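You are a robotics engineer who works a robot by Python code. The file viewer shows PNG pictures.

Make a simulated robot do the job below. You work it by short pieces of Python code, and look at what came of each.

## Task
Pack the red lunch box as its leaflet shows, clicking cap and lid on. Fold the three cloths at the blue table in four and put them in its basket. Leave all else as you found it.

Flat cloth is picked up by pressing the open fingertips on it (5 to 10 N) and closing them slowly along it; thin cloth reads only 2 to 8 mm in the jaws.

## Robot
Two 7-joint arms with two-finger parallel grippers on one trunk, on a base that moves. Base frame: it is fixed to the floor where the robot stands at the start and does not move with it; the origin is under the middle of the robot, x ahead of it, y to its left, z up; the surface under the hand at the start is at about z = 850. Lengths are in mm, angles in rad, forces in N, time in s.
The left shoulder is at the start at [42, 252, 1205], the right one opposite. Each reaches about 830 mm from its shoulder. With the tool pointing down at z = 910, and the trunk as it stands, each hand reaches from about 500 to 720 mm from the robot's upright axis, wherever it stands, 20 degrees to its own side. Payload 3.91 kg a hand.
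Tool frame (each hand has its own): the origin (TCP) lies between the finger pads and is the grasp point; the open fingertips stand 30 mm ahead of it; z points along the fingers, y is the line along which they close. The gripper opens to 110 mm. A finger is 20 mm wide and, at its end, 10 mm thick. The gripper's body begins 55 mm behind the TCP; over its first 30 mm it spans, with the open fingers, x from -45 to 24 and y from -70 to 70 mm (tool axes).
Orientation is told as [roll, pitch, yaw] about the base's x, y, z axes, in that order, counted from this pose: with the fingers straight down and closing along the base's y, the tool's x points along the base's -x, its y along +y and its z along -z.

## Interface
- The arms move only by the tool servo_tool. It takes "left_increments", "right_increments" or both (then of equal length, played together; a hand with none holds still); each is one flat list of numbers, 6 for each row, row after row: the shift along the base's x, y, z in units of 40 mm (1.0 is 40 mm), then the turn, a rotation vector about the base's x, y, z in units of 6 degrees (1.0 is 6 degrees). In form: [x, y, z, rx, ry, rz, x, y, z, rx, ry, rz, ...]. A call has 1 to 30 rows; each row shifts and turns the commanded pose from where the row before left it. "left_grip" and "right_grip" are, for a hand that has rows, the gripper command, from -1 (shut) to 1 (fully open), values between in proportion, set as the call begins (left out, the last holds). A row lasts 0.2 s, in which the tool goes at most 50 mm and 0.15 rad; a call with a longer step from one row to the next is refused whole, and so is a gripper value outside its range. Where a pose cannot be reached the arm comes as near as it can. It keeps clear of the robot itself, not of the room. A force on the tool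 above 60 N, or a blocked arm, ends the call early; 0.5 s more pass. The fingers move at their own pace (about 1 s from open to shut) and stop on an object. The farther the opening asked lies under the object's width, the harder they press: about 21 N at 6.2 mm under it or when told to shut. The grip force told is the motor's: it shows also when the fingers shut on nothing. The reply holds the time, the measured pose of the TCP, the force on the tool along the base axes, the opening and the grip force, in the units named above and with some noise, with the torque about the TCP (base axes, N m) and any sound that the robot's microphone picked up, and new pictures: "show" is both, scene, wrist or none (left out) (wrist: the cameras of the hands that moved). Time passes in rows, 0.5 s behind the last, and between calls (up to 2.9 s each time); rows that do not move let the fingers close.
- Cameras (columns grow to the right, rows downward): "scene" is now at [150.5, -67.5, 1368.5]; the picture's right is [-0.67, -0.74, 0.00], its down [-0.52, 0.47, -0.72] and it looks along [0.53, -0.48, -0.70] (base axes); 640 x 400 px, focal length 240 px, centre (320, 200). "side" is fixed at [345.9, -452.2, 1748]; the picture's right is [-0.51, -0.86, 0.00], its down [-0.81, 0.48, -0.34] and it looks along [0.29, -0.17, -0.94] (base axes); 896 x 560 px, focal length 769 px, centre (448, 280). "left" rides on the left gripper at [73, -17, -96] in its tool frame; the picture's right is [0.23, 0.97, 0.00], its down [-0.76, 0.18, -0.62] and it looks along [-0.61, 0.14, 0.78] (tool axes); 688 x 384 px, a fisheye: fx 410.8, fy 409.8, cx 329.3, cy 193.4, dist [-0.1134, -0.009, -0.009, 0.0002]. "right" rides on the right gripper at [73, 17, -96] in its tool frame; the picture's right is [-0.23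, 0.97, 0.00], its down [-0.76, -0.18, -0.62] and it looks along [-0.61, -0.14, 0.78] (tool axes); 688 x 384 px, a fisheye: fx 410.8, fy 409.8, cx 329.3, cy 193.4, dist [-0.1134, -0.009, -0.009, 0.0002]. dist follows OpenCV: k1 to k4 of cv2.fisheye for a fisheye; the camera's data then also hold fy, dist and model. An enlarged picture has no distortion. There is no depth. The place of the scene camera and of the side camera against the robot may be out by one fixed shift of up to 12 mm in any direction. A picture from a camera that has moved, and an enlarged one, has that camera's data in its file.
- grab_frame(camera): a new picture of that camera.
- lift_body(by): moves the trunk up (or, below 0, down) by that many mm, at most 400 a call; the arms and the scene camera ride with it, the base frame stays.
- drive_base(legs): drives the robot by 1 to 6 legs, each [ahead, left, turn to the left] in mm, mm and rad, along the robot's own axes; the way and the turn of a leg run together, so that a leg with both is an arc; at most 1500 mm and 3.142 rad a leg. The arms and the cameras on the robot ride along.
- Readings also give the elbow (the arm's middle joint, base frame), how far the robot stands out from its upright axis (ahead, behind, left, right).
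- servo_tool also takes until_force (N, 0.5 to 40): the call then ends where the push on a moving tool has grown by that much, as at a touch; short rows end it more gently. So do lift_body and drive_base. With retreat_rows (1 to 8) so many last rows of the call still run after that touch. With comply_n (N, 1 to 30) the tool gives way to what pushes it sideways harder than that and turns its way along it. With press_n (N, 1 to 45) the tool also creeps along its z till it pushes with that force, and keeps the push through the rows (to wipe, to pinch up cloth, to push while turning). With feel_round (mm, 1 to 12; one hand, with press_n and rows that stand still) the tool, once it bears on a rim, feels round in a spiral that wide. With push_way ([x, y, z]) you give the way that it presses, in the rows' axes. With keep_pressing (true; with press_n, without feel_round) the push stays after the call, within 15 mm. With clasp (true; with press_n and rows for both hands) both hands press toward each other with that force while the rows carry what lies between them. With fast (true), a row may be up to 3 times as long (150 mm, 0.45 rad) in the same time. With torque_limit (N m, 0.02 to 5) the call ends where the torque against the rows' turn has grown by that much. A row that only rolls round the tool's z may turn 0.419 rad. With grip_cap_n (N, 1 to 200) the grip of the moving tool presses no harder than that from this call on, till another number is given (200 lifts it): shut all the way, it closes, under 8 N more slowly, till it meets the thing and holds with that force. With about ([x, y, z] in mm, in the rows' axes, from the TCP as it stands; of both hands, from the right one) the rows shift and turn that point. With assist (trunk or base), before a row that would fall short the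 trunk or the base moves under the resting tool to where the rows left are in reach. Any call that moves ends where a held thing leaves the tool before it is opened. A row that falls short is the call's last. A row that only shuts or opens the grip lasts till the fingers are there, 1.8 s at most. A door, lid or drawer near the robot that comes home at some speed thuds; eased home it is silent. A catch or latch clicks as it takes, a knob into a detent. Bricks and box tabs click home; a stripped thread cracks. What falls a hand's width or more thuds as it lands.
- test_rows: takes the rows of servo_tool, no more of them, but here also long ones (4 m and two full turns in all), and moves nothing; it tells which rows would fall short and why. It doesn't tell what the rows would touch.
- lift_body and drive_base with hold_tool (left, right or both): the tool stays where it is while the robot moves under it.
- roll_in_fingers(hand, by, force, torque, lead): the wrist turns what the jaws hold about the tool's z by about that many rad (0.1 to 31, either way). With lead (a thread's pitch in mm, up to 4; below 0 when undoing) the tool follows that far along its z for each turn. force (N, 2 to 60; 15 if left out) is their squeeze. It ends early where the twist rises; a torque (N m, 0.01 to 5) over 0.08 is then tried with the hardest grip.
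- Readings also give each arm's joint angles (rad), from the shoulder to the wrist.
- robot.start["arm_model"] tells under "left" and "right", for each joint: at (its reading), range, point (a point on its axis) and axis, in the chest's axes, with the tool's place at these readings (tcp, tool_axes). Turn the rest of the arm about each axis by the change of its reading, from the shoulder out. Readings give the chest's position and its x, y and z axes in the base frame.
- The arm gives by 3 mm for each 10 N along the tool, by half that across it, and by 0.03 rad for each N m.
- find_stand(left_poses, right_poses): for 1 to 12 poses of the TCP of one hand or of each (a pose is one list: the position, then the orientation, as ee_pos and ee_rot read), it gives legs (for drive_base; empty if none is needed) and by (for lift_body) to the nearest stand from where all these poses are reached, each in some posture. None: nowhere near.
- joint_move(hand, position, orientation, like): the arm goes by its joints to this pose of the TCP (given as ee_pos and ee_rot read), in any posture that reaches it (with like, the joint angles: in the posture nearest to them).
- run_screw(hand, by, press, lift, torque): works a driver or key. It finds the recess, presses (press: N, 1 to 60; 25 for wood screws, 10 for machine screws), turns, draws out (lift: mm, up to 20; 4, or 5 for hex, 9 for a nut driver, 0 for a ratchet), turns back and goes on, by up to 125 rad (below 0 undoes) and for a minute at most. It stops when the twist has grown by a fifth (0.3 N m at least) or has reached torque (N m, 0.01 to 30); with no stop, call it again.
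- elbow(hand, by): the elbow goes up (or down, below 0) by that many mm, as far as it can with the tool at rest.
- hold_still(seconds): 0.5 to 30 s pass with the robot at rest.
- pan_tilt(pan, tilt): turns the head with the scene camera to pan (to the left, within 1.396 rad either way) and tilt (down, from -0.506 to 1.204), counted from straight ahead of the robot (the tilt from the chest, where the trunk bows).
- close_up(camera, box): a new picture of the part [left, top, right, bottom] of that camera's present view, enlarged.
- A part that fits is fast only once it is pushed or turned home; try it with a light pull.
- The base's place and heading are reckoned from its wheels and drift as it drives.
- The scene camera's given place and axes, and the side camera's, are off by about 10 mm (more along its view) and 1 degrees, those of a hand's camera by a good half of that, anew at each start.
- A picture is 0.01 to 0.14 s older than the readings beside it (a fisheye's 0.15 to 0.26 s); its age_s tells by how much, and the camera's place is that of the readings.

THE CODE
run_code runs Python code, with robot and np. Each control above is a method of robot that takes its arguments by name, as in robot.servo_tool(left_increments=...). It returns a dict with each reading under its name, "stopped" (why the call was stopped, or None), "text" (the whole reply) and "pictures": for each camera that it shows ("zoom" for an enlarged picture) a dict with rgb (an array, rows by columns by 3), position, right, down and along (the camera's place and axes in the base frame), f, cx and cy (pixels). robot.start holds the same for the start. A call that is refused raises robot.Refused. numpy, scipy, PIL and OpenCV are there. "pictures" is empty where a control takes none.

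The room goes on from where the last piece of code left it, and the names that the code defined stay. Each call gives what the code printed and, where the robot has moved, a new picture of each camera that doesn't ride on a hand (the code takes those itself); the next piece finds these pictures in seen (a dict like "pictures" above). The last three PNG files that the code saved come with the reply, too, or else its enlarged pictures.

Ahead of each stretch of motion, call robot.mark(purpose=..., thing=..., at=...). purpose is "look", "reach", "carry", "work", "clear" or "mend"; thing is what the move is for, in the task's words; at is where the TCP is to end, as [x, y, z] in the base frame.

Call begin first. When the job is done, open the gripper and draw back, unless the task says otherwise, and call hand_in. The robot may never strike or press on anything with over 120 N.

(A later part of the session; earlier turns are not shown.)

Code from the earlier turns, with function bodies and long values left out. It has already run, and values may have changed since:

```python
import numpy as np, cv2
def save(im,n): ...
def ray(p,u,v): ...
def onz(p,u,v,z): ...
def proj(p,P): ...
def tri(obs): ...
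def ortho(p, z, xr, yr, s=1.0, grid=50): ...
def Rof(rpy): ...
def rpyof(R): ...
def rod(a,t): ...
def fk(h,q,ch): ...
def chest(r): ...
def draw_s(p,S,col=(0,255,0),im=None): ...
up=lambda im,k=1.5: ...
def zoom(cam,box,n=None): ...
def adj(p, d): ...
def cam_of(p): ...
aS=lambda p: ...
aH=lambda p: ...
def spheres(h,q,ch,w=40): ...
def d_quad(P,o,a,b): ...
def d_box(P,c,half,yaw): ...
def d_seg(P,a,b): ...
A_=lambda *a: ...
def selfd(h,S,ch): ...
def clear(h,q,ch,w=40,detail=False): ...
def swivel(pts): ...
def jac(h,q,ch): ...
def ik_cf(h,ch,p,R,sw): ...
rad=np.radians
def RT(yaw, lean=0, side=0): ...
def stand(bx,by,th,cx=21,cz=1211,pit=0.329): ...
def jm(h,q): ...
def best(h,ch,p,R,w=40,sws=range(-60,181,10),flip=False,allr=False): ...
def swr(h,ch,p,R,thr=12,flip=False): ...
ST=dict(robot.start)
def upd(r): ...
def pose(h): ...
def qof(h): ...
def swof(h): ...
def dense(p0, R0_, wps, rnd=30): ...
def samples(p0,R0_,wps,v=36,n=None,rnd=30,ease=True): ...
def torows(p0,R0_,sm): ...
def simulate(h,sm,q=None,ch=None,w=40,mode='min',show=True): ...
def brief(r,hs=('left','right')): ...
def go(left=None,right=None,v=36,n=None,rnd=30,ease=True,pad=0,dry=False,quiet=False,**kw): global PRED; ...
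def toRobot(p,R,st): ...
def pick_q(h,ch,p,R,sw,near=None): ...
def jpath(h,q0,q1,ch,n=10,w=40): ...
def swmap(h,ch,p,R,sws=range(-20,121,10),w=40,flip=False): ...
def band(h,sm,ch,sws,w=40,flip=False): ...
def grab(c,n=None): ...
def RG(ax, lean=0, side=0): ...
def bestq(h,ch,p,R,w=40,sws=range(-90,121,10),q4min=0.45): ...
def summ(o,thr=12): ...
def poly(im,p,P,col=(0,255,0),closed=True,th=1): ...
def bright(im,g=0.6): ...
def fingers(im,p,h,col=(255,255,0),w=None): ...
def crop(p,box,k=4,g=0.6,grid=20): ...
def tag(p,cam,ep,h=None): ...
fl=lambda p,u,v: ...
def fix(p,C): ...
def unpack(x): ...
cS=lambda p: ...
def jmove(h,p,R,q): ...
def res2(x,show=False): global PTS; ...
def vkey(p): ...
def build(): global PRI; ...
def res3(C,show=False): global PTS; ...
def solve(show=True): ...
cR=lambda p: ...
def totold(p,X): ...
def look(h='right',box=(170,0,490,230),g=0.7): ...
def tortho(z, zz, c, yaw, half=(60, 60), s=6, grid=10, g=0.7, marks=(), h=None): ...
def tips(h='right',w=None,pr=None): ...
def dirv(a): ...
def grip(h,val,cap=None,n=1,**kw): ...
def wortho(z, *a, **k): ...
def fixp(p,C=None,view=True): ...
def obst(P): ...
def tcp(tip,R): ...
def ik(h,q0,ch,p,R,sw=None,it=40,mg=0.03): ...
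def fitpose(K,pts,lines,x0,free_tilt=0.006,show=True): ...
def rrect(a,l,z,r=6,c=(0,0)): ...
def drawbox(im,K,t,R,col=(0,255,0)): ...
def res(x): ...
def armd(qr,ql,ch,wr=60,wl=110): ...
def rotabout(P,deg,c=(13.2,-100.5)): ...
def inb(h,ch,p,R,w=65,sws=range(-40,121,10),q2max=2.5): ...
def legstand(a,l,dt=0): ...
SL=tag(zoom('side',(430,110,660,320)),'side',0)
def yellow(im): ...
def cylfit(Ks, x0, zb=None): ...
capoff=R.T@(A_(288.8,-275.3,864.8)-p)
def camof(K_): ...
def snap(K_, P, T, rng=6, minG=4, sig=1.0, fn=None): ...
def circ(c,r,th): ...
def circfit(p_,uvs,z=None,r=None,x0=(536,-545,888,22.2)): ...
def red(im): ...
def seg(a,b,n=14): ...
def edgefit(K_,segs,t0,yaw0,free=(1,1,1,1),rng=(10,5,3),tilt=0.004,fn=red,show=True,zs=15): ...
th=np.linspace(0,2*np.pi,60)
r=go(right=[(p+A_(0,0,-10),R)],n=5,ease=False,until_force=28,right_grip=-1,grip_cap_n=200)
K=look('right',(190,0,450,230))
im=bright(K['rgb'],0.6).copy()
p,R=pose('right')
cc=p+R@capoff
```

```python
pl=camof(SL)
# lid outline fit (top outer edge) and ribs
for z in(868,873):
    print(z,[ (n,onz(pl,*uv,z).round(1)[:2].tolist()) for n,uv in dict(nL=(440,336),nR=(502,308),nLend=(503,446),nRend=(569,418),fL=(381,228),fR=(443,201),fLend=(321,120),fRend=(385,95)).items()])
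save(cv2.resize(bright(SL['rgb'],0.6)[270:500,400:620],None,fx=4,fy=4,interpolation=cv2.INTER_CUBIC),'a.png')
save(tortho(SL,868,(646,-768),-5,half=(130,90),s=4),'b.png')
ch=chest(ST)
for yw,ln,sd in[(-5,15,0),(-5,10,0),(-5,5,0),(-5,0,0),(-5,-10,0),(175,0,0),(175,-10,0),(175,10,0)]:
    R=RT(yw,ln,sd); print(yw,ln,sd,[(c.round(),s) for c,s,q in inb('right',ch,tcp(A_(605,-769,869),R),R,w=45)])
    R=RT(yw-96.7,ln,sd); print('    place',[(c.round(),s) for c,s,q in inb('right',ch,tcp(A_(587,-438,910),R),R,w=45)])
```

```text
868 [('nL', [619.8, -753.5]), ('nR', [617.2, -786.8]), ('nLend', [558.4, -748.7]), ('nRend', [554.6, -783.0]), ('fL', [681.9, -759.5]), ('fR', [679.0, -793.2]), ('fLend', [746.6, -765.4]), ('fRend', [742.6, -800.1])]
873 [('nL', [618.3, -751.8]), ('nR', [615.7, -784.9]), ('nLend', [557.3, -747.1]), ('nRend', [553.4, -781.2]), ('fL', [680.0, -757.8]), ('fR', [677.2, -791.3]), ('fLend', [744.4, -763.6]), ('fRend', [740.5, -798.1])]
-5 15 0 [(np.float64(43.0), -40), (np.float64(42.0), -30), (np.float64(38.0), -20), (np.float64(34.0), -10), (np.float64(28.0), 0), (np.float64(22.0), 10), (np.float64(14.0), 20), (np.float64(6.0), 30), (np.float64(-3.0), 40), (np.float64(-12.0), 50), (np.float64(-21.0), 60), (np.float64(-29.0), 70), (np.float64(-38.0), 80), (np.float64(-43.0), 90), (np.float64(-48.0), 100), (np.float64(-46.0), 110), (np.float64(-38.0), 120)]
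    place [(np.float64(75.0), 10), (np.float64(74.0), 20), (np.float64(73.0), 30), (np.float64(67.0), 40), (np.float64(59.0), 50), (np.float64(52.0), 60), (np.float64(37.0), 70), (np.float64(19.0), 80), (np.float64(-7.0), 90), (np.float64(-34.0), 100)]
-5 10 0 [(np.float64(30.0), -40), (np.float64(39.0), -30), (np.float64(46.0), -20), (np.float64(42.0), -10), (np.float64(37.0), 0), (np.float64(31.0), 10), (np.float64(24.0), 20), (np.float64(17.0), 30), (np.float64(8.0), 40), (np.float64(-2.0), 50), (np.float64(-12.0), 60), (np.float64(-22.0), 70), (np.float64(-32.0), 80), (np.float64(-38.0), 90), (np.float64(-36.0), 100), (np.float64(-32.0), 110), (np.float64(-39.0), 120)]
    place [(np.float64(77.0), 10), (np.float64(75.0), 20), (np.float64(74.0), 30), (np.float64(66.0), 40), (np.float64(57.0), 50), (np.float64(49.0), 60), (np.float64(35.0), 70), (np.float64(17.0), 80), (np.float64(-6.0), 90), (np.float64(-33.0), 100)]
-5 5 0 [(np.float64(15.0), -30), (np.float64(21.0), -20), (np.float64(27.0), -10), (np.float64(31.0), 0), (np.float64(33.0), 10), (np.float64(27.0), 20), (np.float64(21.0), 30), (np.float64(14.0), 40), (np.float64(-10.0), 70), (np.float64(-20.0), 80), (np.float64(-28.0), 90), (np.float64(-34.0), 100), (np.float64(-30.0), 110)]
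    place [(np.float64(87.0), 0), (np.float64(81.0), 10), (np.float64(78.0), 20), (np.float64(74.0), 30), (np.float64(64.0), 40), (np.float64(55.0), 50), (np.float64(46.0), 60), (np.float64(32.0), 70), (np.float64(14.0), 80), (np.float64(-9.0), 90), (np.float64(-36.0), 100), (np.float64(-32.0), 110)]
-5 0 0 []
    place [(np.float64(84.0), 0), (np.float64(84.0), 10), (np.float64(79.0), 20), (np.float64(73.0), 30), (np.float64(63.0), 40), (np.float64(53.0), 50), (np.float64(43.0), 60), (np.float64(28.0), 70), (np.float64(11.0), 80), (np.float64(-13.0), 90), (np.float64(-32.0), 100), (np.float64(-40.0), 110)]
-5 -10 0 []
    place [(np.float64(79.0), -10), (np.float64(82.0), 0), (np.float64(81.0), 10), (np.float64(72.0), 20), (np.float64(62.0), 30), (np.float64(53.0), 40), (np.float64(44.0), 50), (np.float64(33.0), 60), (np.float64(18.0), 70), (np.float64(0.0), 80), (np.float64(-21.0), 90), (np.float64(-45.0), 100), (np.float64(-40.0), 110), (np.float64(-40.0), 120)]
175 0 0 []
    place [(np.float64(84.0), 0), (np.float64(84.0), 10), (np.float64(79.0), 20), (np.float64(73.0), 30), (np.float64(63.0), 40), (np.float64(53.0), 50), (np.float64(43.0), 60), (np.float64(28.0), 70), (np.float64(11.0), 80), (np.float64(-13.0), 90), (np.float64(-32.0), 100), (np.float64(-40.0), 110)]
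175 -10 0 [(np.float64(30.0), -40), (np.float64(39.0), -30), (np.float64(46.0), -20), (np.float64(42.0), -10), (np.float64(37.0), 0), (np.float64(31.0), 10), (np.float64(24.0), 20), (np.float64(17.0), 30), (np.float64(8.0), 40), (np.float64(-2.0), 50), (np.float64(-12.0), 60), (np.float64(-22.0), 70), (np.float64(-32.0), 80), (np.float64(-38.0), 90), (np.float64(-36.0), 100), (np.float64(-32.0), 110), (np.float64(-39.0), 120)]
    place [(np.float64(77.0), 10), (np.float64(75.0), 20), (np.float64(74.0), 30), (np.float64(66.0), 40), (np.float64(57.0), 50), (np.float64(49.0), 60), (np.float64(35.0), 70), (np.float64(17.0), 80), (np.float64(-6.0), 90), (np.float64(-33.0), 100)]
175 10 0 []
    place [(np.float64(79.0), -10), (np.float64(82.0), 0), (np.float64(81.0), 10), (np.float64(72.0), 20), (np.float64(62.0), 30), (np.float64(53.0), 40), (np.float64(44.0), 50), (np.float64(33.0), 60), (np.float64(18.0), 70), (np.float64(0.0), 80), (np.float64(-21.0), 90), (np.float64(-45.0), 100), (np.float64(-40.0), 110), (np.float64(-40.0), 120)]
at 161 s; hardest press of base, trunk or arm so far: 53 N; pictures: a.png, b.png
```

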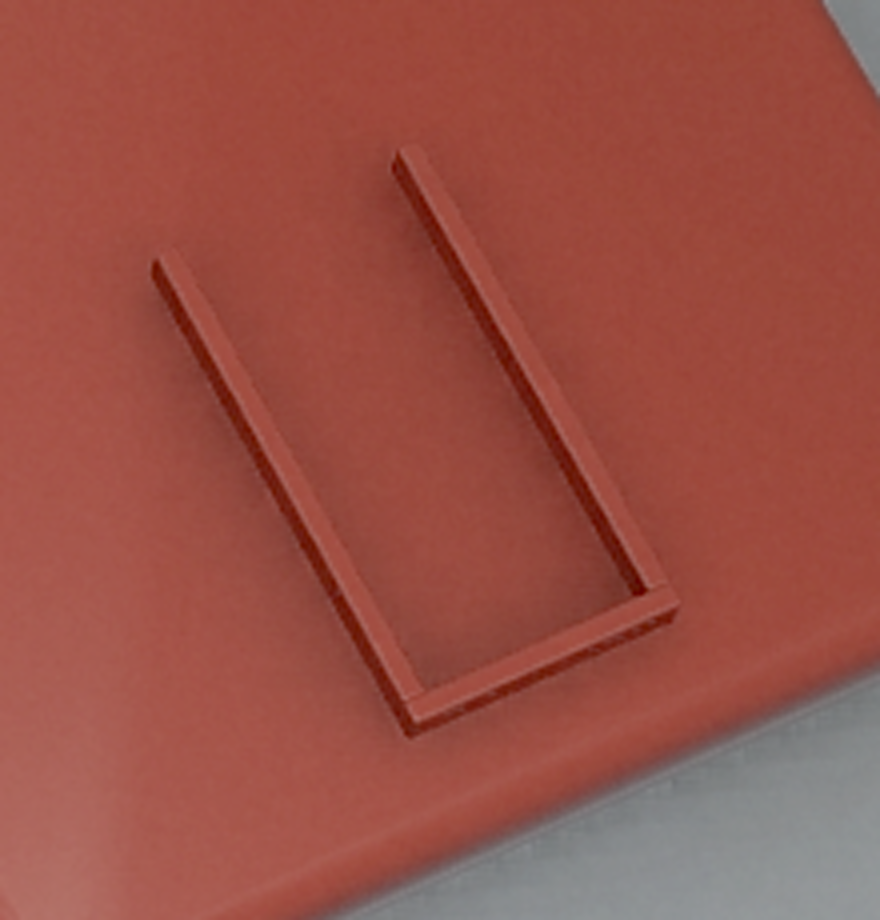

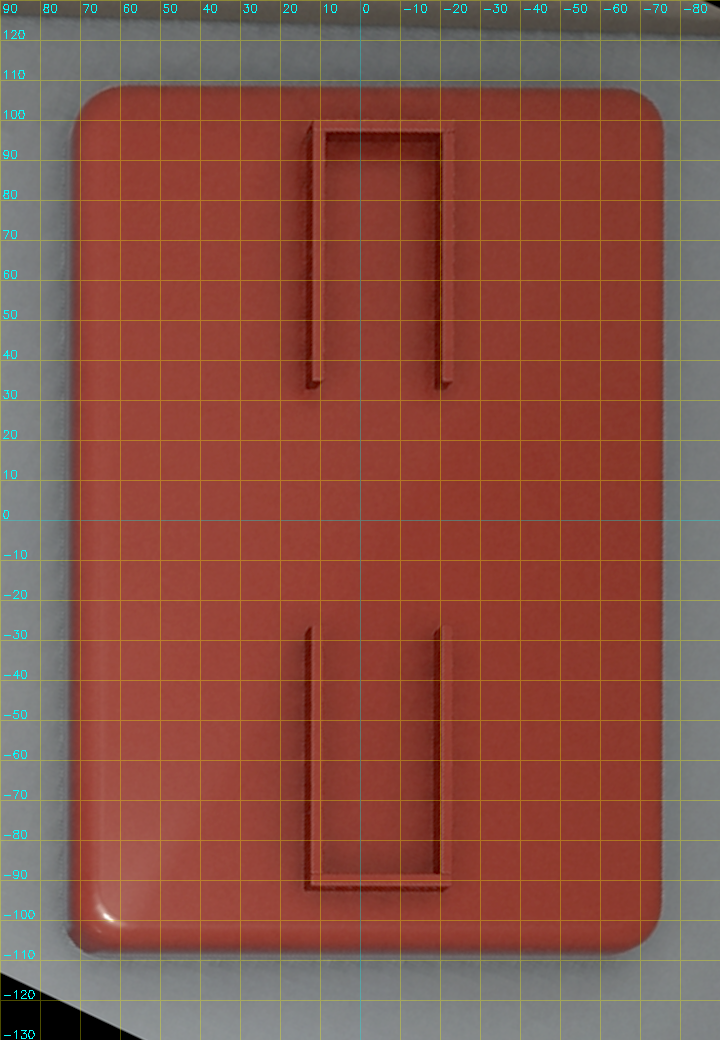

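```python
p,R=pose('right')
Rl=RT(-5,10)
wp=[(p+A_(0,0,55),R),(A_(570,-620,985),RT(-65,14)),(tcp(A_(603,-760,915),Rl),Rl),(tcp(A_(605,-769,869),Rl),Rl)]
sm=samples(p,R,wp,v=40,rnd=35)
qs=simulate('right',sm,w=50)
band('right',sm,ch,range(-20,51,10),w=50)
```

```text
0 [ 538. -528.  932.] ok sw 32 [ 0.39  2.11 -0.99  1.94 -1.5   0.83 -0.65] {'leaf': 38}
1 [ 539. -533.  962.] ok sw 32 [ 0.44  2.18 -1.    1.95 -1.43  0.85 -0.76] {'leaf': 61}
2 [ 545. -548.  972.] ok sw 32 [ 0.48  2.2  -1.05  1.93 -1.41  0.82 -0.93] {'leaf': 66}
3 [ 551. -567.  975.] ok sw 32 [ 0.54  2.2  -1.11  1.88 -1.39  0.79 -1.14] {'leaf': 69}
4 [ 558. -585.  979.] ok sw 33 [ 0.6   2.2  -1.16  1.83 -1.36  0.77 -1.35] {'leaf': 71}
5 [ 564. -604.  982.] ok sw 35 [ 0.66  2.19 -1.22  1.77 -1.31  0.75 -1.58] {'leaf': 71}
6 [ 570. -622.  983.] ok sw 37 [ 0.73  2.17 -1.27  1.7  -1.27  0.75 -1.81] {'leaf': 69}
7 [ 574. -640.  979.] ok sw 38 [ 0.8   2.15 -1.33  1.64 -1.23  0.75 -2.02] {'leaf': 62}
8 [ 577. -657.  974.] ok sw 40 [ 0.87  2.12 -1.39  1.56 -1.19  0.75 -2.25] {'leaf': 54}
9 [ 581. -675.  969.] ok sw 42 [ 0.95  2.09 -1.44  1.48 -1.15  0.77 -2.47] {'leaf': 47}
10 [ 584. -692.  964.] ok sw 44 [ 1.03  2.06 -1.5   1.39 -1.1   0.8  -2.71] {'leaf': 41}
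11 [ 588. -709.  959.] ok sw 46 [ 1.11  2.02 -1.56  1.28 -1.04  0.84 -2.94] {'leaf': 37}
12 [ 591. -727.  954.] FAIL sw 85 [ 2.1   2.02 -1.89  1.18 -1.63  1.24 -2.97] {'leaf': -22}
13 [ 595. -744.  949.] FAIL sw 78 [ 2.1   1.98 -2.04  1.21 -1.58  1.14 -2.97] {'leaf': -32}
14 [ 598. -759.  935.] FAIL sw 60 [ 1.71  1.93 -1.94  1.23 -1.42  0.92 -2.97] {'leaf': -16}
15 [ 599. -766.  912.] FAIL sw 59 [ 2.23  1.83 -2.54  1.11 -1.38  0.89 -2.97] {'leaf': -39, 'table': 4}
16 [ 600. -769.  899.] FAIL sw 59 [ 2.23  1.86 -2.54  1.15 -1.42  0.89 -2.97] {'leaf': -33, 'table': -5}
 0 [ 538. -528.  932.]    leaf  66|leaf  68|leaf  64|leaf  59|leaf  51|leaf  41|leaf  29|leaf  16
 1 [ 539. -533.  962.]    leaf  65|leaf  65|leaf  65|leaf  65|leaf  64|leaf  63|leaf  52|leaf  38
 2 [ 545. -548.  972.]    leaf  66|leaf  66|leaf  66|leaf  66|leaf  66|leaf  66|leaf  59|leaf  46
 3 [ 551. -567.  975.]    leaf  73|leaf  73|leaf  73|leaf  73|leaf  73|leaf  72|leaf  61|leaf  48
 4 [ 558. -585.  979.]    leaf  77|leaf  77|leaf  77|leaf  77|leaf  77|leaf  75|leaf  63|leaf  51
 5 [ 564. -604.  982.]       -  80|   -  80|   -  80|   -  80|   -  80|leaf  77|leaf  66|leaf  53
 6 [ 570. -622.  983.]        ----|   -  80|   -  80|   -  80|   -  80|leaf  76|leaf  66|leaf  54
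 7 [ 574. -640.  979.]       -  80|    ----|   -  80|   -  80|leaf  79|leaf  71|leaf  61|leaf  49
 8 [ 577. -657.  974.]       -  80|   -  80|   -  80|   -  80|leaf  73|leaf  65|leaf  55|leaf  44
 9 [ 581. -675.  969.]       -  80|   -  80|    ----|leaf  75|leaf  68|leaf  59|leaf  49|leaf  39
10 [ 584. -692.  964.]       -  80|leaf  80|leaf  77|    ----|leaf  63|leaf  54|leaf  45|leaf  36
11 [ 588. -709.  959.]    leaf  78|leaf  75|leaf  72|leaf  68|    ----|    ----|leaf  42|leaf  34
12 [ 591. -727.  954.]    leaf  75|leaf  71|leaf  67|leaf  63|leaf  58|leaf  50|    ----|    ----
13 [ 595. -744.  949.]    leaf  72|leaf  68|leaf  63|leaf  59|leaf  54|leaf  47|leaf  39|leaf  30
14 [ 598. -759.  935.]    leaf  66|leaf  62|leaf  58|leaf  52|leaf  46|leaf  38|leaf  29|leaf  20
15 [ 599. -766.  912.]    leaf  52|leaf  49|leaf  44|leaf  38|leaf  31|leaf  24|leaf  16|leaf   8
16 [ 600. -769.  899.]    leaf  46|leaf  42|leaf  37|leaf  31|leaf  24|leaf  17|leaf   8|leaf  -2
at 161 s; hardest press of base, trunk or arm so far: 53 N; pictures: none, as the robot has not moved
```

```python
def allq(h,ch,tip,R,sws,w=45,br=True):
    for sw in sws:
        for q in ik_cf(h,ch,tcp(np.array(tip,float),R),R,rad(sw if h=='right' else -sw)):
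            if not br or q[1]>1.3: print('   ',sw,q.round(2),clear(h,q,ch,w,True))
for yw,ln in[(-5,10),(175,-10)]:
    print('pick',yw,ln); allq('right',ch,(605,-769,869),RT(yw,ln),range(-30,31,15))
    for dy in(-96.7,83.3):
        print(' place',yw+dy); allq('right',ch,(587,-438,910) if dy<0 else (570,-520,910),RT(yw+dy,ln),range(0,61,20))
```

```text
pick -5 10
    -30 [ 2.3   1.33  2.24  0.69 -2.37 -0.99 -1.12] {'leaf': 39}
    -30 [2.3  1.33 2.24 0.69 0.77 0.99 2.02] {'leaf': 39}
    -30 [-0.84  1.81 -0.91  0.69 -2.37 -0.99 -1.12] {'leaf': 39}
    -30 [-0.84  1.81 -0.91  0.69  0.77  0.99  2.02] {'leaf': 39}
    -15 [ 2.62  1.38  2.16  0.69 -2.67 -0.93 -1.03] {'leaf': 44}
    -15 [2.62 1.38 2.16 0.69 0.48 0.93 2.11] {'leaf': 44}
    -15 [-0.52  1.76 -0.98  0.69 -2.67 -0.93 -1.03] {'leaf': 44}
    -15 [-0.52  1.76 -0.98  0.69  0.48  0.93  2.11] {'leaf': 44}
    0 [-0.06  1.72 -1.18  0.69  0.16  0.9   2.22] {'leaf': 37}
    15 [ 0.55  1.7  -1.54  0.69 -0.16  0.9   2.34] {'leaf': 28}
    30 [ 1.19  1.71 -1.92  0.69  2.67 -0.93 -0.69] {'leaf': 17}
    30 [ 1.19  1.71 -1.92  0.69 -0.47  0.93  2.45] {'leaf': 17}
 place -101.7
    0 [-0.31  2.51 -0.67  1.88  2.7  -0.42  1.9 ] {}
    0 [-0.31  2.51 -0.67  1.88 -0.44  0.42 -1.24] {}
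    20 [-0.1   2.29 -0.6   1.88  2.12 -0.62  2.34] {'dark': 75}
    20 [-0.1   2.29 -0.6   1.88 -1.02  0.62 -0.8 ] {'dark': 75}
    40 [ 0.17  2.06 -0.6   1.88  1.81 -0.89  2.5 ] {'leaf': 65, 'dark': 74}
    40 [ 0.17  2.06 -0.6   1.88 -1.33  0.89 -0.64] {'leaf': 66, 'dark': 73}
    60 [ 0.64  1.85 -0.82  1.88  1.59 -1.17  2.55] {'leaf': 49, 'dark': 73}
    60 [ 0.64  1.85 -0.82  1.88 -1.55  1.17 -0.6 ] {'leaf': 49, 'dark': 73}
 place 78.3
    0 [-0.08  2.28 -1.05  1.7  -2.86 -0.6  -2.25] {'leaf': 74}
    0 [-0.08  2.28 -1.05  1.7   0.28  0.6   0.9 ] {'leaf': 74}
    20 [ 0.29  2.16 -1.1   1.7   2.81 -0.61 -1.76] {'leaf': 61}
    20 [ 0.29  2.16 -1.1   1.7  -0.34  0.61  1.38] {'leaf': 61}
    40 [ 0.74  2.06 -1.26  1.7   2.3  -0.76 -1.4 ] {'leaf': 39}
    40 [ 0.74  2.06 -1.26  1.7  -0.84  0.76  1.74] {'leaf': 39}
    60 [ 1.3   2.01 -1.52  1.7   1.96 -0.99 -1.22] {'leaf': 19}
    60 [ 1.3   2.01 -1.52  1.7  -1.18  0.99  1.93] {'leaf': 19}
pick 175 -10
    -30 [ 2.3   1.33  2.24  0.69 -2.37 -0.99  2.02] {'leaf': 39}
    -30 [ 2.3   1.33  2.24  0.69  0.77  0.99 -1.12] {'leaf': 39}
    -30 [-0.84  1.81 -0.91  0.69 -2.37 -0.99  2.02] {'leaf': 39}
    -30 [-0.84  1.81 -0.91  0.69  0.77  0.99 -1.12] {'leaf': 39}
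    -15 [ 2.62  1.38  2.16  0.69 -2.67 -0.93  2.11] {'leaf': 44}
    -15 [ 2.62  1.38  2.16  0.69  0.48  0.93 -1.03] {'leaf': 44}
    -15 [-0.52  1.76 -0.98  0.69 -2.67 -0.93  2.11] {'leaf': 44}
    -15 [-0.52  1.76 -0.98  0.69  0.48  0.93 -1.03] {'leaf': 44}
    0 [-0.06  1.72 -1.18  0.69  0.16  0.9  -0.92] {'leaf': 37}
    15 [ 0.55  1.7  -1.54  0.69 -0.16  0.9  -0.8 ] {'leaf': 28}
    30 [ 1.19  1.71 -1.92  0.69  2.67 -0.93  2.45] {'leaf': 17}
    30 [ 1.19  1.71 -1.92  0.69 -0.47  0.93 -0.69] {'leaf': 17}
 place 78.3
    0 [-0.31  2.51 -0.67  1.88  2.7  -0.42 -1.24] {}
    0 [-0.31  2.51 -0.67  1.88 -0.44  0.42  1.9 ] {}
    20 [-0.1   2.29 -0.6   1.88  2.12 -0.62 -0.8 ] {'dark': 75}
    20 [-0.1   2.29 -0.6   1.88 -1.02  0.62  2.34] {'dark': 75}
    40 [ 0.17  2.06 -0.6   1.88  1.81 -0.89 -0.64] {'leaf': 65, 'dark': 74}
    40 [ 0.17  2.06 -0.6   1.88 -1.33  0.89  2.5 ] {'leaf': 66, 'dark': 73}
    60 [ 0.64  1.85 -0.82  1.88  1.59 -1.17 -0.6 ] {'leaf': 49, 'dark': 73}
    60 [ 0.64  1.85 -0.82  1.88 -1.55  1.17  2.55] {'leaf': 49, 'dark': 73}
 place 258.3
    0 [-0.08  2.28 -1.05  1.7  -2.86 -0.6   0.9 ] {'leaf': 74}
    0 [-0.08  2.28 -1.05  1.7   0.28  0.6  -2.25] {'leaf': 74}
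    20 [ 0.29  2.16 -1.1   1.7   2.81 -0.61  1.38] {'leaf': 61}
    20 [ 0.29  2.16 -1.1   1.7  -0.34  0.61 -1.76] {'leaf': 61}
    40 [ 0.74  2.06 -1.26  1.7   2.3  -0.76  1.74] {'leaf': 39}
    40 [ 0.74  2.06 -1.26  1.7  -0.84  0.76 -1.4 ] {'leaf': 39}
    60 [ 1.3   2.01 -1.52  1.7   1.96 -0.99  1.93] {'leaf': 19}
    60 [ 1.3   2.01 -1.52  1.7  -1.18  0.99 -1.22] {'leaf': 19}
at 161 s; hardest press of base, trunk or arm so far: 53 N; pictures: none, as the robot has not moved
```

```python
p,R=pose('right')
Rl=RT(175,-10)
wp=[(p+A_(0,0,55),R),(A_(570,-620,985),RT(-130,8)),(tcp(A_(603,-760,915),Rl),Rl),(tcp(A_(605,-769,869),Rl),Rl)]
sm=samples(p,R,wp,v=40,rnd=35)
qs=simulate('right',sm,w=50)
qa=qs[1]; qb=pick_q('right',ch,tcp(A_(603,-765,912),Rl),Rl,-8,near=qa); print(qb.round(2))
jpath('right',qa,qb,ch,w=50)
pb,Rb,_,_=fk('right',qb,ch)
q2=simulate('right',samples(pb,Rb,[(tcp(A_(605,-769,869),Rl),Rl)],n=3),q=qb,w=50)
Ra=RT(-101.7,-10); pb,Rb,_,_=fk('right',q2[-1],ch)
print('carry')
sm=samples(pb,Rb,[(pb+A_(0,10,70),Rb),(A_(600,-660,975),RT(-160,-10)),(tcp(A_(570,-520,935),Ra),Ra),(tcp(A_(570,-520,908),Ra),Ra)],v=36)
q3=simulate('right',sm,q=q2[-1],w=36)
```

```text
0 [ 538. -528.  932.] ok sw 32 [ 0.39  2.11 -0.99  1.94 -1.51  0.83 -0.65] {'leaf': 38}
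1 [ 540. -533.  962.] ok sw 32 [ 0.44  2.18 -1.    1.94 -1.4   0.86 -0.72] {'leaf': 61}
2 [ 546. -552.  972.] ok sw 33 [ 0.49  2.18 -1.04  1.86 -1.29  0.87 -0.79] {'leaf': 68}
3 [ 554. -574.  976.] ok sw 34 [ 0.53  2.16 -1.09  1.75 -1.18  0.9  -0.84] {'leaf': 75}
4 [ 562. -597.  981.] ok sw 34 [ 0.58  2.13 -1.14  1.64 -1.08  0.94 -0.88] {'leaf': 80}
5 [ 569. -618.  983.] ok sw 35 [ 0.62  2.1  -1.18  1.53 -0.99  0.97 -0.89] {}
6 [ 573. -637.  980.] ok sw 35 [ 0.64  2.08 -1.22  1.44 -0.93  0.97 -0.87] {'leaf': 79}
7 [ 577. -655.  975.] ok sw 34 [ 0.67  2.05 -1.27  1.37 -0.87  0.95 -0.84] {'leaf': 75}
8 [ 581. -673.  970.] ok sw 34 [ 0.7   2.02 -1.32  1.3  -0.81  0.94 -0.81] {'leaf': 71}
9 [ 584. -691.  965.] ok sw 33 [ 0.72  1.99 -1.37  1.22 -0.75  0.93 -0.77] {'leaf': 67}
10 [ 588. -708.  959.] ok sw 32 [ 0.75  1.96 -1.42  1.14 -0.68  0.92 -0.74] {'leaf': 62}
11 [ 591. -726.  954.] ok sw 31 [ 0.78  1.93 -1.47  1.05 -0.61  0.91 -0.71] {'leaf': 56}
12 [ 595. -744.  949.] ok sw 30 [ 0.81  1.88 -1.53  0.95 -0.53  0.91 -0.67] {'leaf': 51}
13 [ 598. -759.  935.] ok sw 28 [ 0.85  1.82 -1.61  0.85 -0.46  0.91 -0.66] {'leaf': 39}
14 [ 599. -766.  912.] ok sw 25 [ 0.88  1.75 -1.7   0.75 -0.38  0.91 -0.7 ] {'leaf': 27}
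15 [ 600. -769.  899.] ok sw 22 [ 0.9   1.7  -1.75  0.69 -0.32  0.91 -0.74] {'leaf': 23}
[-0.07  1.85 -1.3   0.82  0.33  0.92 -0.99]
0.0 [ 540. -533.  962.] tilt 18 sw 33 {'leaf': 61}
0.1 [ 534. -555.  948.] tilt 17 sw 29 {'leaf': 58}
0.2 [ 530. -575.  937.] tilt 17 sw 26 {'leaf': 57}
0.3 [ 528. -595.  928.] tilt 16 sw 22 {'leaf': 55}
0.4 [ 530. -615.  921.] tilt 15 sw 18 {'leaf': 56}
0.5 [ 535. -637.  916.] tilt 13 sw 14 {'leaf': 58}
0.6 [ 543. -660.  914.] tilt 11 sw 10 {'leaf': 60}
0.7 [ 554. -685.  915.] tilt 7 sw 5 {'leaf': 60}
0.8 [ 567. -711.  919.] tilt 3 sw 1 {'leaf': 60}
0.9 [ 581. -738.  928.] tilt 4 sw -4 {'leaf': 61}
1.0 [ 598. -765.  941.] tilt 10 sw -8 {'leaf': 63}
0 [ 598. -766.  930.] ok sw -6 [-0.09  1.82 -1.26  0.79  0.31  0.91 -0.98] {'leaf': 56}
1 [ 599. -768.  907.] ok sw -3 [-0.13  1.75 -1.18  0.72  0.25  0.91 -0.95] {'leaf': 43}
2 [ 600. -769.  899.] ok sw -2 [-0.14  1.72 -1.14  0.69  0.21  0.91 -0.93] {'leaf': 38}
carry
0 [ 600. -766.  915.] ok sw -5 [-0.13  1.78 -1.2   0.75  0.28  0.91 -0.96] {'leaf': 48}
1 [ 600. -761.  949.] ok sw -9 [-0.09  1.88 -1.3   0.84  0.36  0.92 -0.99] {'leaf': 68}
2 [ 600. -746.  968.] ok sw -9 [-0.06  1.96 -1.33  0.95  0.37  0.9  -1.05] {'leaf': 79}
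3 [ 600. -722.  971.] ok sw -7 [-0.03  2.03 -1.32  1.08  0.36  0.85 -1.15] {}
4 [ 600. -696.  973.] ok sw -5 [-0.    2.08 -1.3   1.19  0.33  0.8  -1.24] {}
5 [ 600. -671.  974.] ok sw -2 [ 0.02  2.13 -1.27  1.28  0.3   0.76 -1.32] {}
6 [ 598. -651.  974.] ok sw 0 [ 0.04  2.16 -1.25  1.35  0.27  0.74 -1.41] {}
7 [ 594. -636.  973.] ok sw 0 [ 0.07  2.18 -1.24  1.41  0.23  0.72 -1.49] {}
8 [ 591. -621.  972.] ok sw 2 [ 0.09  2.19 -1.23  1.46  0.2   0.7  -1.57] {}
9 [ 587. -605.  971.] ok sw 4 [ 0.11  2.21 -1.21  1.5   0.16  0.69 -1.64] {}
10 [ 584. -590.  970.] ok sw 5 [ 0.12  2.22 -1.19  1.55  0.12  0.67 -1.71] {}
11 [ 580. -575.  968.] ok sw 7 [ 0.14  2.23 -1.17  1.59  0.08  0.66 -1.77] {}
12 [ 577. -560.  967.] ok sw 8 [ 0.14  2.24 -1.15  1.63  0.03  0.65 -1.83] {}
13 [ 574. -545.  966.] ok sw 9 [ 0.15  2.25 -1.13  1.67 -0.01  0.64 -1.89] {}
14 [ 570. -531.  962.] ok sw 10 [ 0.15  2.25 -1.1   1.7  -0.05  0.63 -1.94] {}
15 [ 569. -525.  950.] ok sw 11 [ 0.13  2.23 -1.08  1.71 -0.07  0.6  -1.96] {'leaf': 75}
16 [ 569. -525.  938.] ok sw 11 [ 0.12  2.2  -1.07  1.7  -0.08  0.58 -1.96] {'leaf': 67}
at 161 s; hardest press of base, trunk or arm so far: 53 N; pictures: none, as the robot has not moved
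```

```python
p,R=pose('right')
robot.mark(purpose='clear',thing='yellow cap',at=[float(x) for x in p+A_(0,0,55)])
r=upd(robot.servo_tool(right_increments=[0,0,7.5/40,0,0,0])); brief(r,('right',))
grip('right',55.3/55-1,cap=200)
p,R=pose('right')
r=go(right=[(p+A_(0,0,52),R)],n=4,pad=1)
K=look('right',(120,0,540,300)); save(bright(K['rgb'],0.6),'a.png')
```

```text
t 161.3 stopped: None
  right [537.7, -528.6, 913.3] [   0.5  -17.9 -101.9] w 50.8 gf 20.6 F [0.0, 0.8, 5.3] T [-0.07, 0.01, 0.0] sw 33 [ 0.37  2.07 -0.99  1.92 -1.54  0.82 -0.62] {'leaf': 26}
  * right joints allow a turn about the tool's z of : [3.665, -2.269]
  * hardest press of base, trunk or arm so far : 53 N
  * stops so far : 2
t 162.3 stopped: None
  right [537.7, -528.6, 913.6] [   0.4  -17.8 -101.9] w 53.8 gf 0.1 F [0.4, -0.4, -0.8] T [-0.01, 0.03, -0.02] sw 33 [ 0.37  2.07 -0.99  1.92 -1.54  0.82 -0.63] {'leaf': 27}
  * left_mean force : [0.34, -0.07, -0.14]
  * right_mean force : [0.28, -0.2, -0.28]
  * right joints allow a turn about the tool's z of : [3.665, -2.269]
  * hardest press of base, trunk or arm so far : 53 N
  * stops so far : 2
t 163.5 stopped: None
  right [537.6, -528.8, 962.7] [   0.4  -17.7 -101.9] w 53.6 gf 0.1 F [0.1, 0.4, -3.7] T [0.02, 0.0, 0.06] sw 33 [ 0.44  2.19 -1.    1.97 -1.42  0.86 -0.73] {'leaf': 62}
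  * right joints allow a turn about the tool's z of : [4.538, -2.269]
  * hardest press of base, trunk or arm so far : 53 N
  * stops so far : 2
at 164 s; hardest press of base, trunk or arm so far: 53 N; pictures: scene, side, a.png
```

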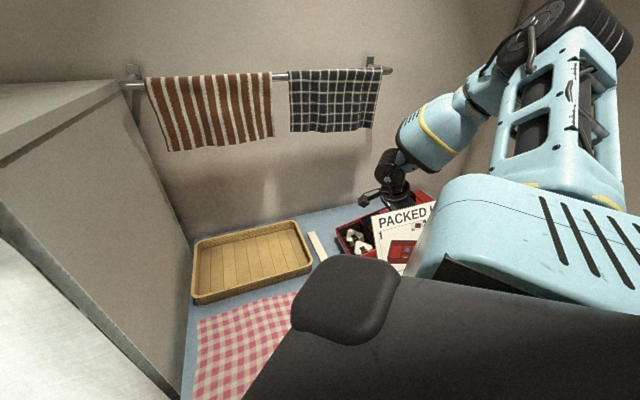

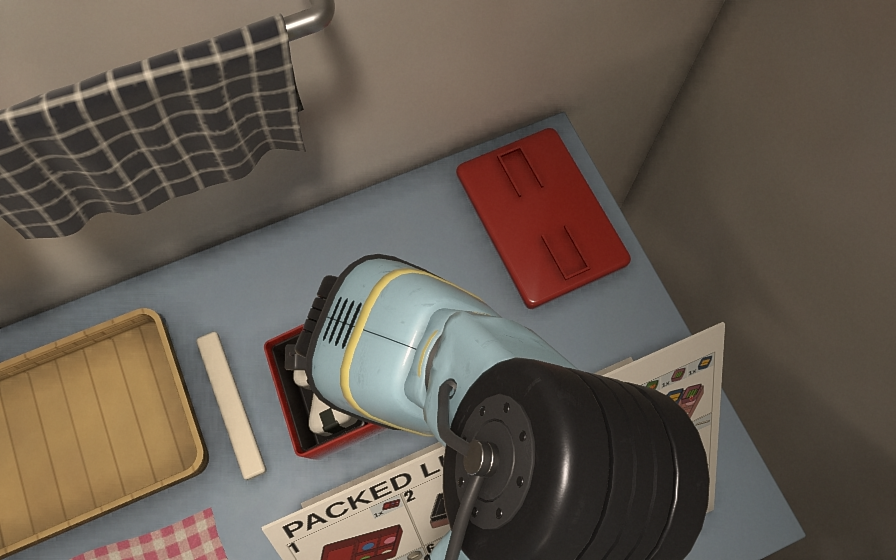

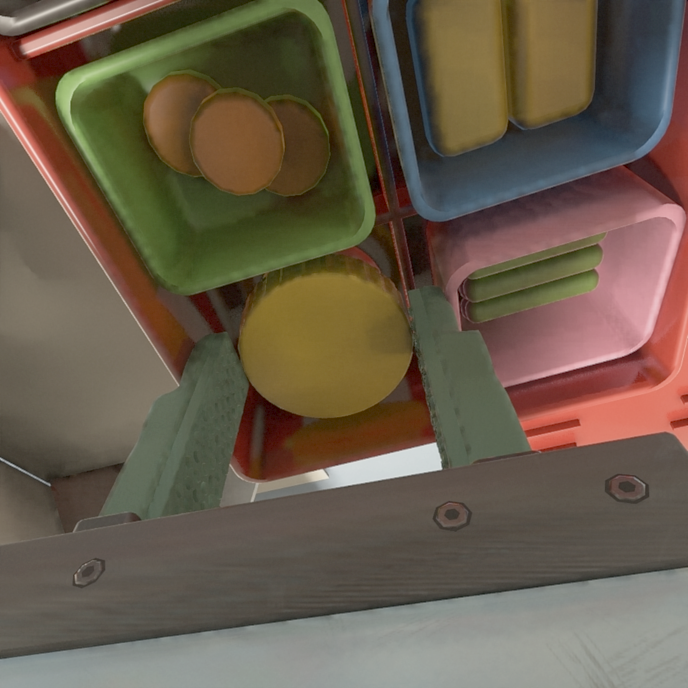

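```python
p,R=pose('right')
robot.mark(purpose='mend',thing='red lunch box',at=[float(x) for x in p+A_(0,0,-48)])
r=go(right=[(p+A_(0,0,-50.5),R)],n=11,until_force=5.5,pad=1)
K=look('right',(120,0,540,300)); save(bright(K['rgb'],0.6),'a.png')
```

```text
t 166.1 stopped: None
  right [538.0, -529.0, 914.0] [   0.5  -17.9 -101.8] w 54.3 gf 0.0 F [-1.1, -0.1, 1.9] T [0.02, 0.16, 0.0] sw 32 [ 0.37  2.07 -0.99  1.92 -1.53  0.81 -0.63] {'leaf': 27}
  * right joints allow a turn about the tool's z of : [3.665, -2.269]
  * hardest press of base, trunk or arm so far : 53 N
  * stops so far : 2
at 166 s; hardest press of base, trunk or arm so far: 53 N; pictures: scene, side, a.png
```

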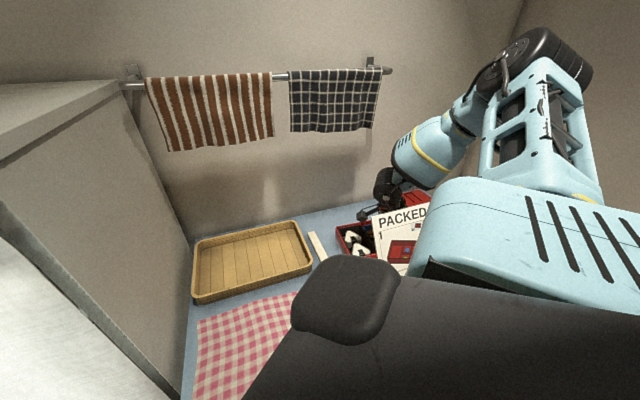

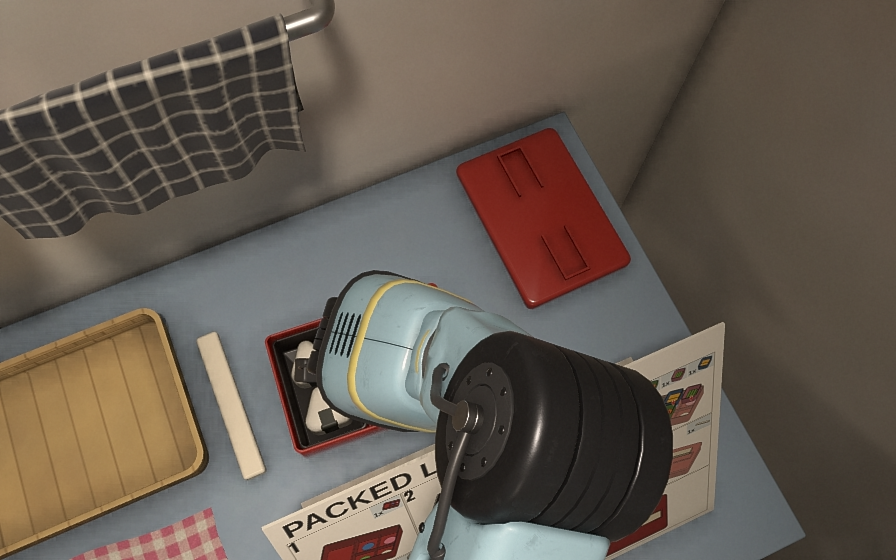

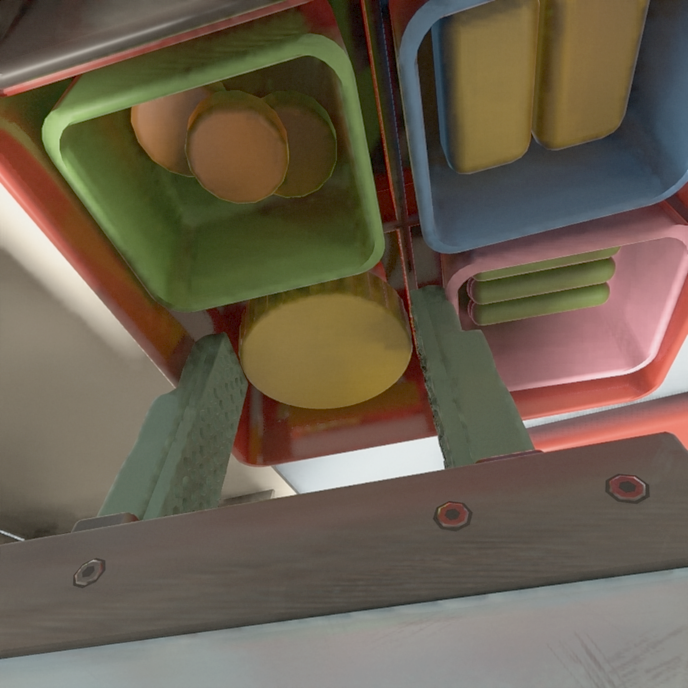

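```python
r=grip('right',-1,cap=6)
p,R=pose('right')
r=go(right=[(p+A_(-0.5,-2.5,9.5),R)],n=2,ease=False,pad=2)
K=look('right',(120,0,540,300)); save(bright(K['rgb'],0.6),'a.png')
```

```text
t 166.9 stopped: None
  right [538.0, -528.6, 913.3] [   0.5  -17.9 -101.7] w 51.3 gf 5.0 F [0.1, -0.3, 2.1] T [-0.05, 0.03, 0.0] sw 33 [ 0.36  2.07 -0.98  1.92 -1.54  0.81 -0.62] {'leaf': 27}
  * left_mean force : [0.28, -0.05, 0.02]
  * right_mean force : [-0.32, -0.17, 1.53]
  * right joints allow a turn about the tool's z of : [3.665, -2.269]
  * hardest press of base, trunk or arm so far : 53 N
  * stops so far : 2
t 167.9 stopped: None
  right [537.4, -531.1, 922.6] [   0.4  -17.9 -101.7] w 51.3 gf 5.5 F [0.1, -0.3, -0.7] T [0.02, 0.03, 0.0] sw 32 [ 0.38  2.1  -1.    1.93 -1.51  0.81 -0.65] {'leaf': 33}
  * left_mean force : [0.26, -0.07, 0.0]
  * right_mean force : [0.26, -0.22, -0.59]
  * right joints allow a turn about the tool's z of : [3.665, -2.269]
  * hardest press of base, trunk or arm so far : 53 N
  * stops so far : 2
at 168 s; hardest press of base, trunk or arm so far: 53 N; pictures: scene, side, a.png
```

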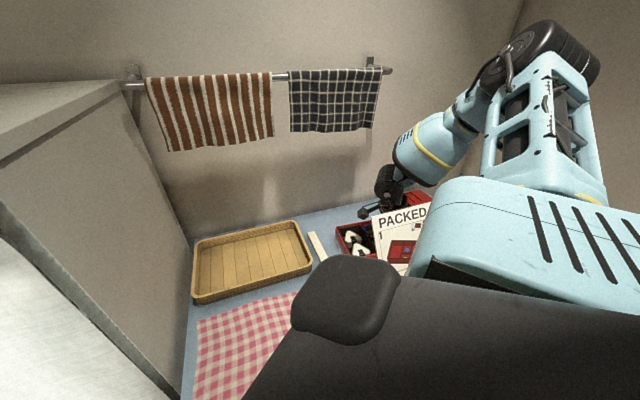

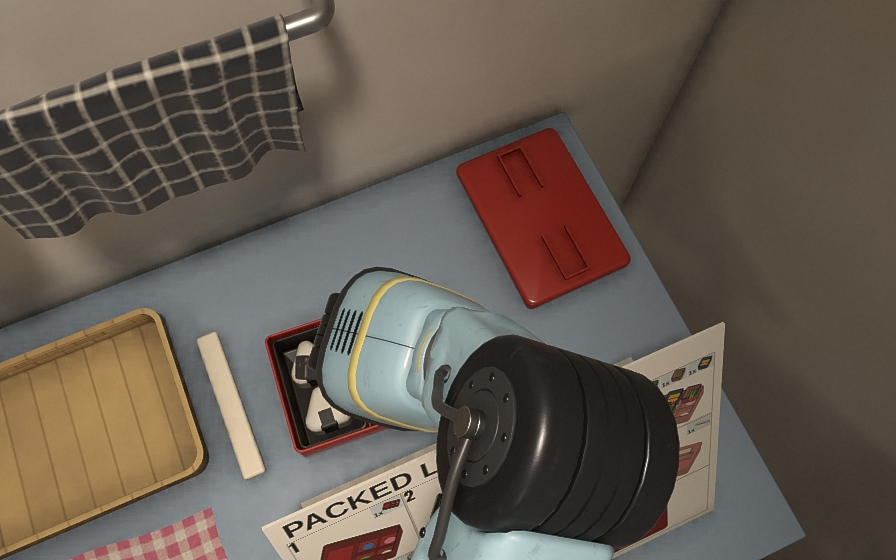

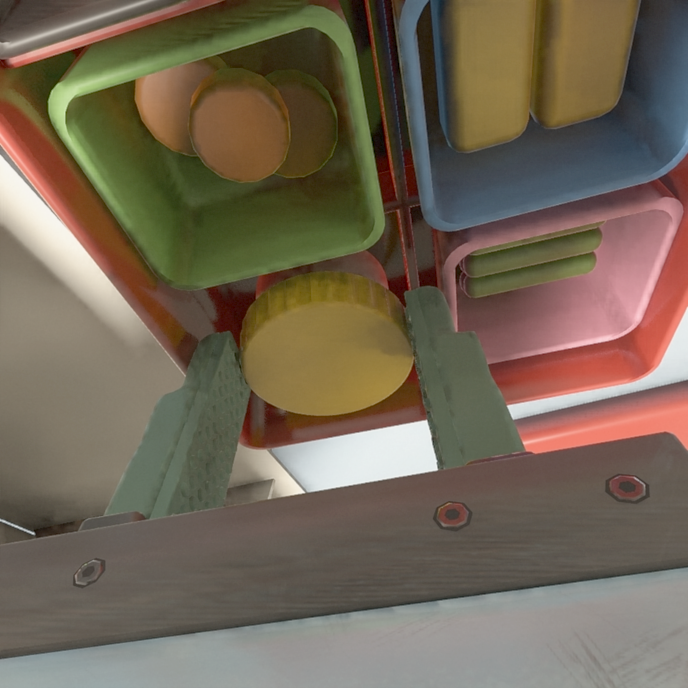

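```python
p,R=pose('right')
robot.mark(purpose='clear',thing='sauce pot',at=[float(x) for x in p+A_(0,0,40)])
r=grip('right',54.6/55-1,cap=200)
r=go(right=[(p+A_(0,0,16),R)],n=3,ease=False,until_force=1.8,pad=1)
K=look('right',(120,0,540,300)); save(bright(K['rgb'],0.6),'a.png')
```

```text
t 168.5 stopped: None
  right [537.4, -531.1, 922.6] [   0.4  -17.9 -101.7] w 53.4 gf 0.1 F [-0.1, -0.2, -0.7] T [0.0, 0.05, -0.01] sw 32 [ 0.38  2.1  -1.    1.93 -1.51  0.81 -0.65] {'leaf': 33}
  * left_mean force : [0.26, -0.08, -0.01]
  * right_mean force : [0.04, -0.27, -0.68]
  * right joints allow a turn about the tool's z of : [3.665, -2.269]
  * hardest press of base, trunk or arm so far : 53 N
  * stops so far : 2
t 169.4 stopped: stopped in row 2 (right hand): the force on the tool changed by as much as was asked; the commanded pose now lies on the row's line, as far along as the tool got
  right [537.3, -531.5, 923.5] [   0.3  -17.9 -101.7] w 53.4 gf 0.0 F [0.2, -0.7, 1.3] T [0.01, 0.13, 0.01] sw 32 [ 0.38  2.1  -1.    1.93 -1.51  0.82 -0.66] {'leaf': 33}
  * right joints allow a turn about the tool's z of : [3.665, -2.269]
  * hardest press of base, trunk or arm so far : 53 N
  * stops so far : 2
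  * stopped in row 2 (right hand) : the force on the tool changed by as much as was asked; the commanded pose now lies on the row's line, as far along as the tool got
at 169 s; hardest press of base, trunk or arm so far: 53 N; pictures: scene, side, a.png
```

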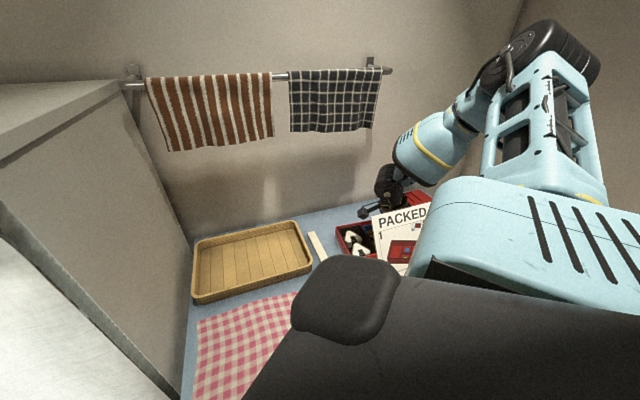

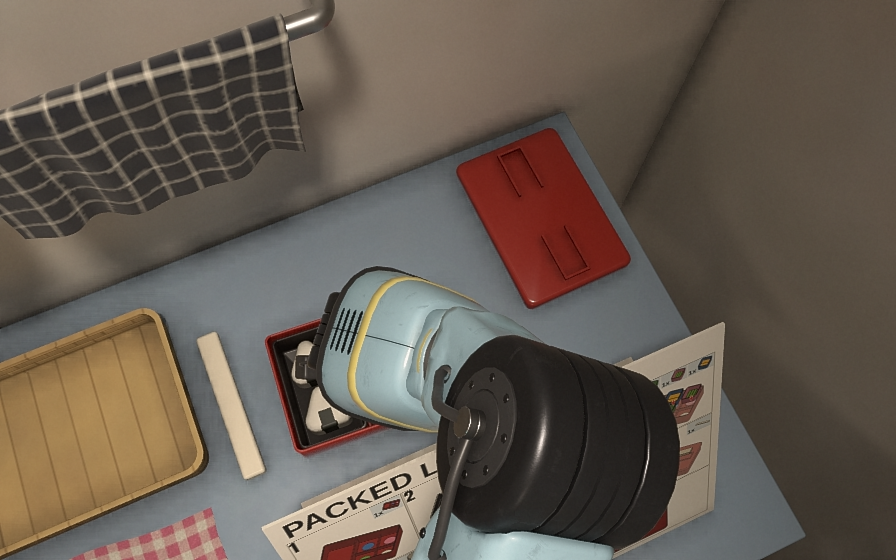

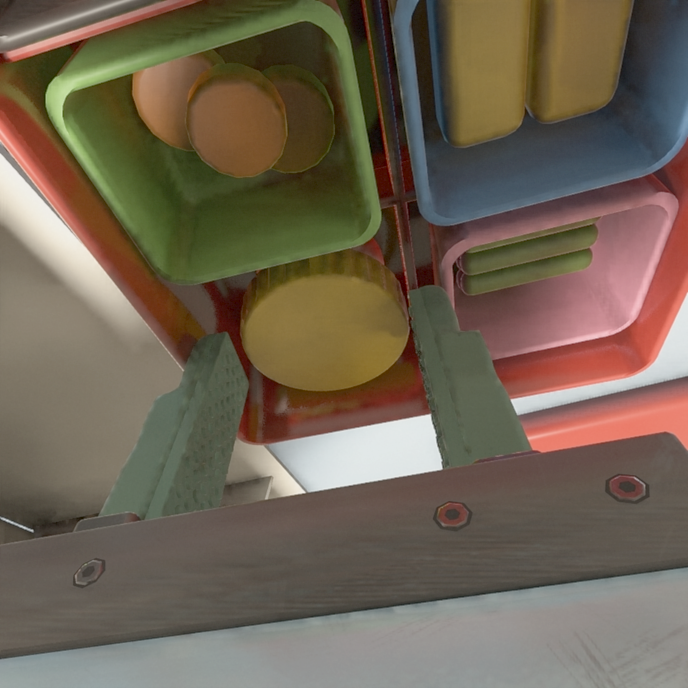

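```python
p,R=pose('right')
r=grip('right',48/55-1)
r=go(right=[(p+A_(0,0,22),R)],n=4,ease=False,until_force=2.5,pad=1)
K=look('right',(120,0,540,300)); save(bright(K['rgb'],0.6),'a.png')
```

```text
t 170.1 stopped: None
  right [537.5, -530.6, 923.5] [   0.2  -17.9 -101.6] w 46.5 gf 1.3 F [0.3, 0.7, 2.1] T [0.02, 0.05, 0.0] sw 32 [ 0.38  2.1  -0.99  1.93 -1.5   0.82 -0.66] {'leaf': 34}
  * left_mean force : [0.36, -0.24, -0.13]
  * right_mean force : [0.33, 0.01, 1.72]
  * right joints allow a turn about the tool's z of : [3.665, -2.269]
  * hardest press of base, trunk or arm so far : 53 N
  * stops so far : 2
t 171.4 stopped: None
  right [536.5, -531.8, 945.4] [   0.7  -18.  -101.8] w 48.8 gf 0.0 F [0.1, -0.2, -0.5] T [0.0, 0.03, 0.0] sw 32 [ 0.41  2.15 -1.    1.96 -1.46  0.83 -0.69] {'leaf': 49}
  * right joints allow a turn about the tool's z of : [4.712, -2.269]
  * hardest press of base, trunk or arm so far : 53 N
  * stops so far : 2
at 171 s; hardest press of base, trunk or arm so far: 53 N; pictures: scene, side, a.png
```

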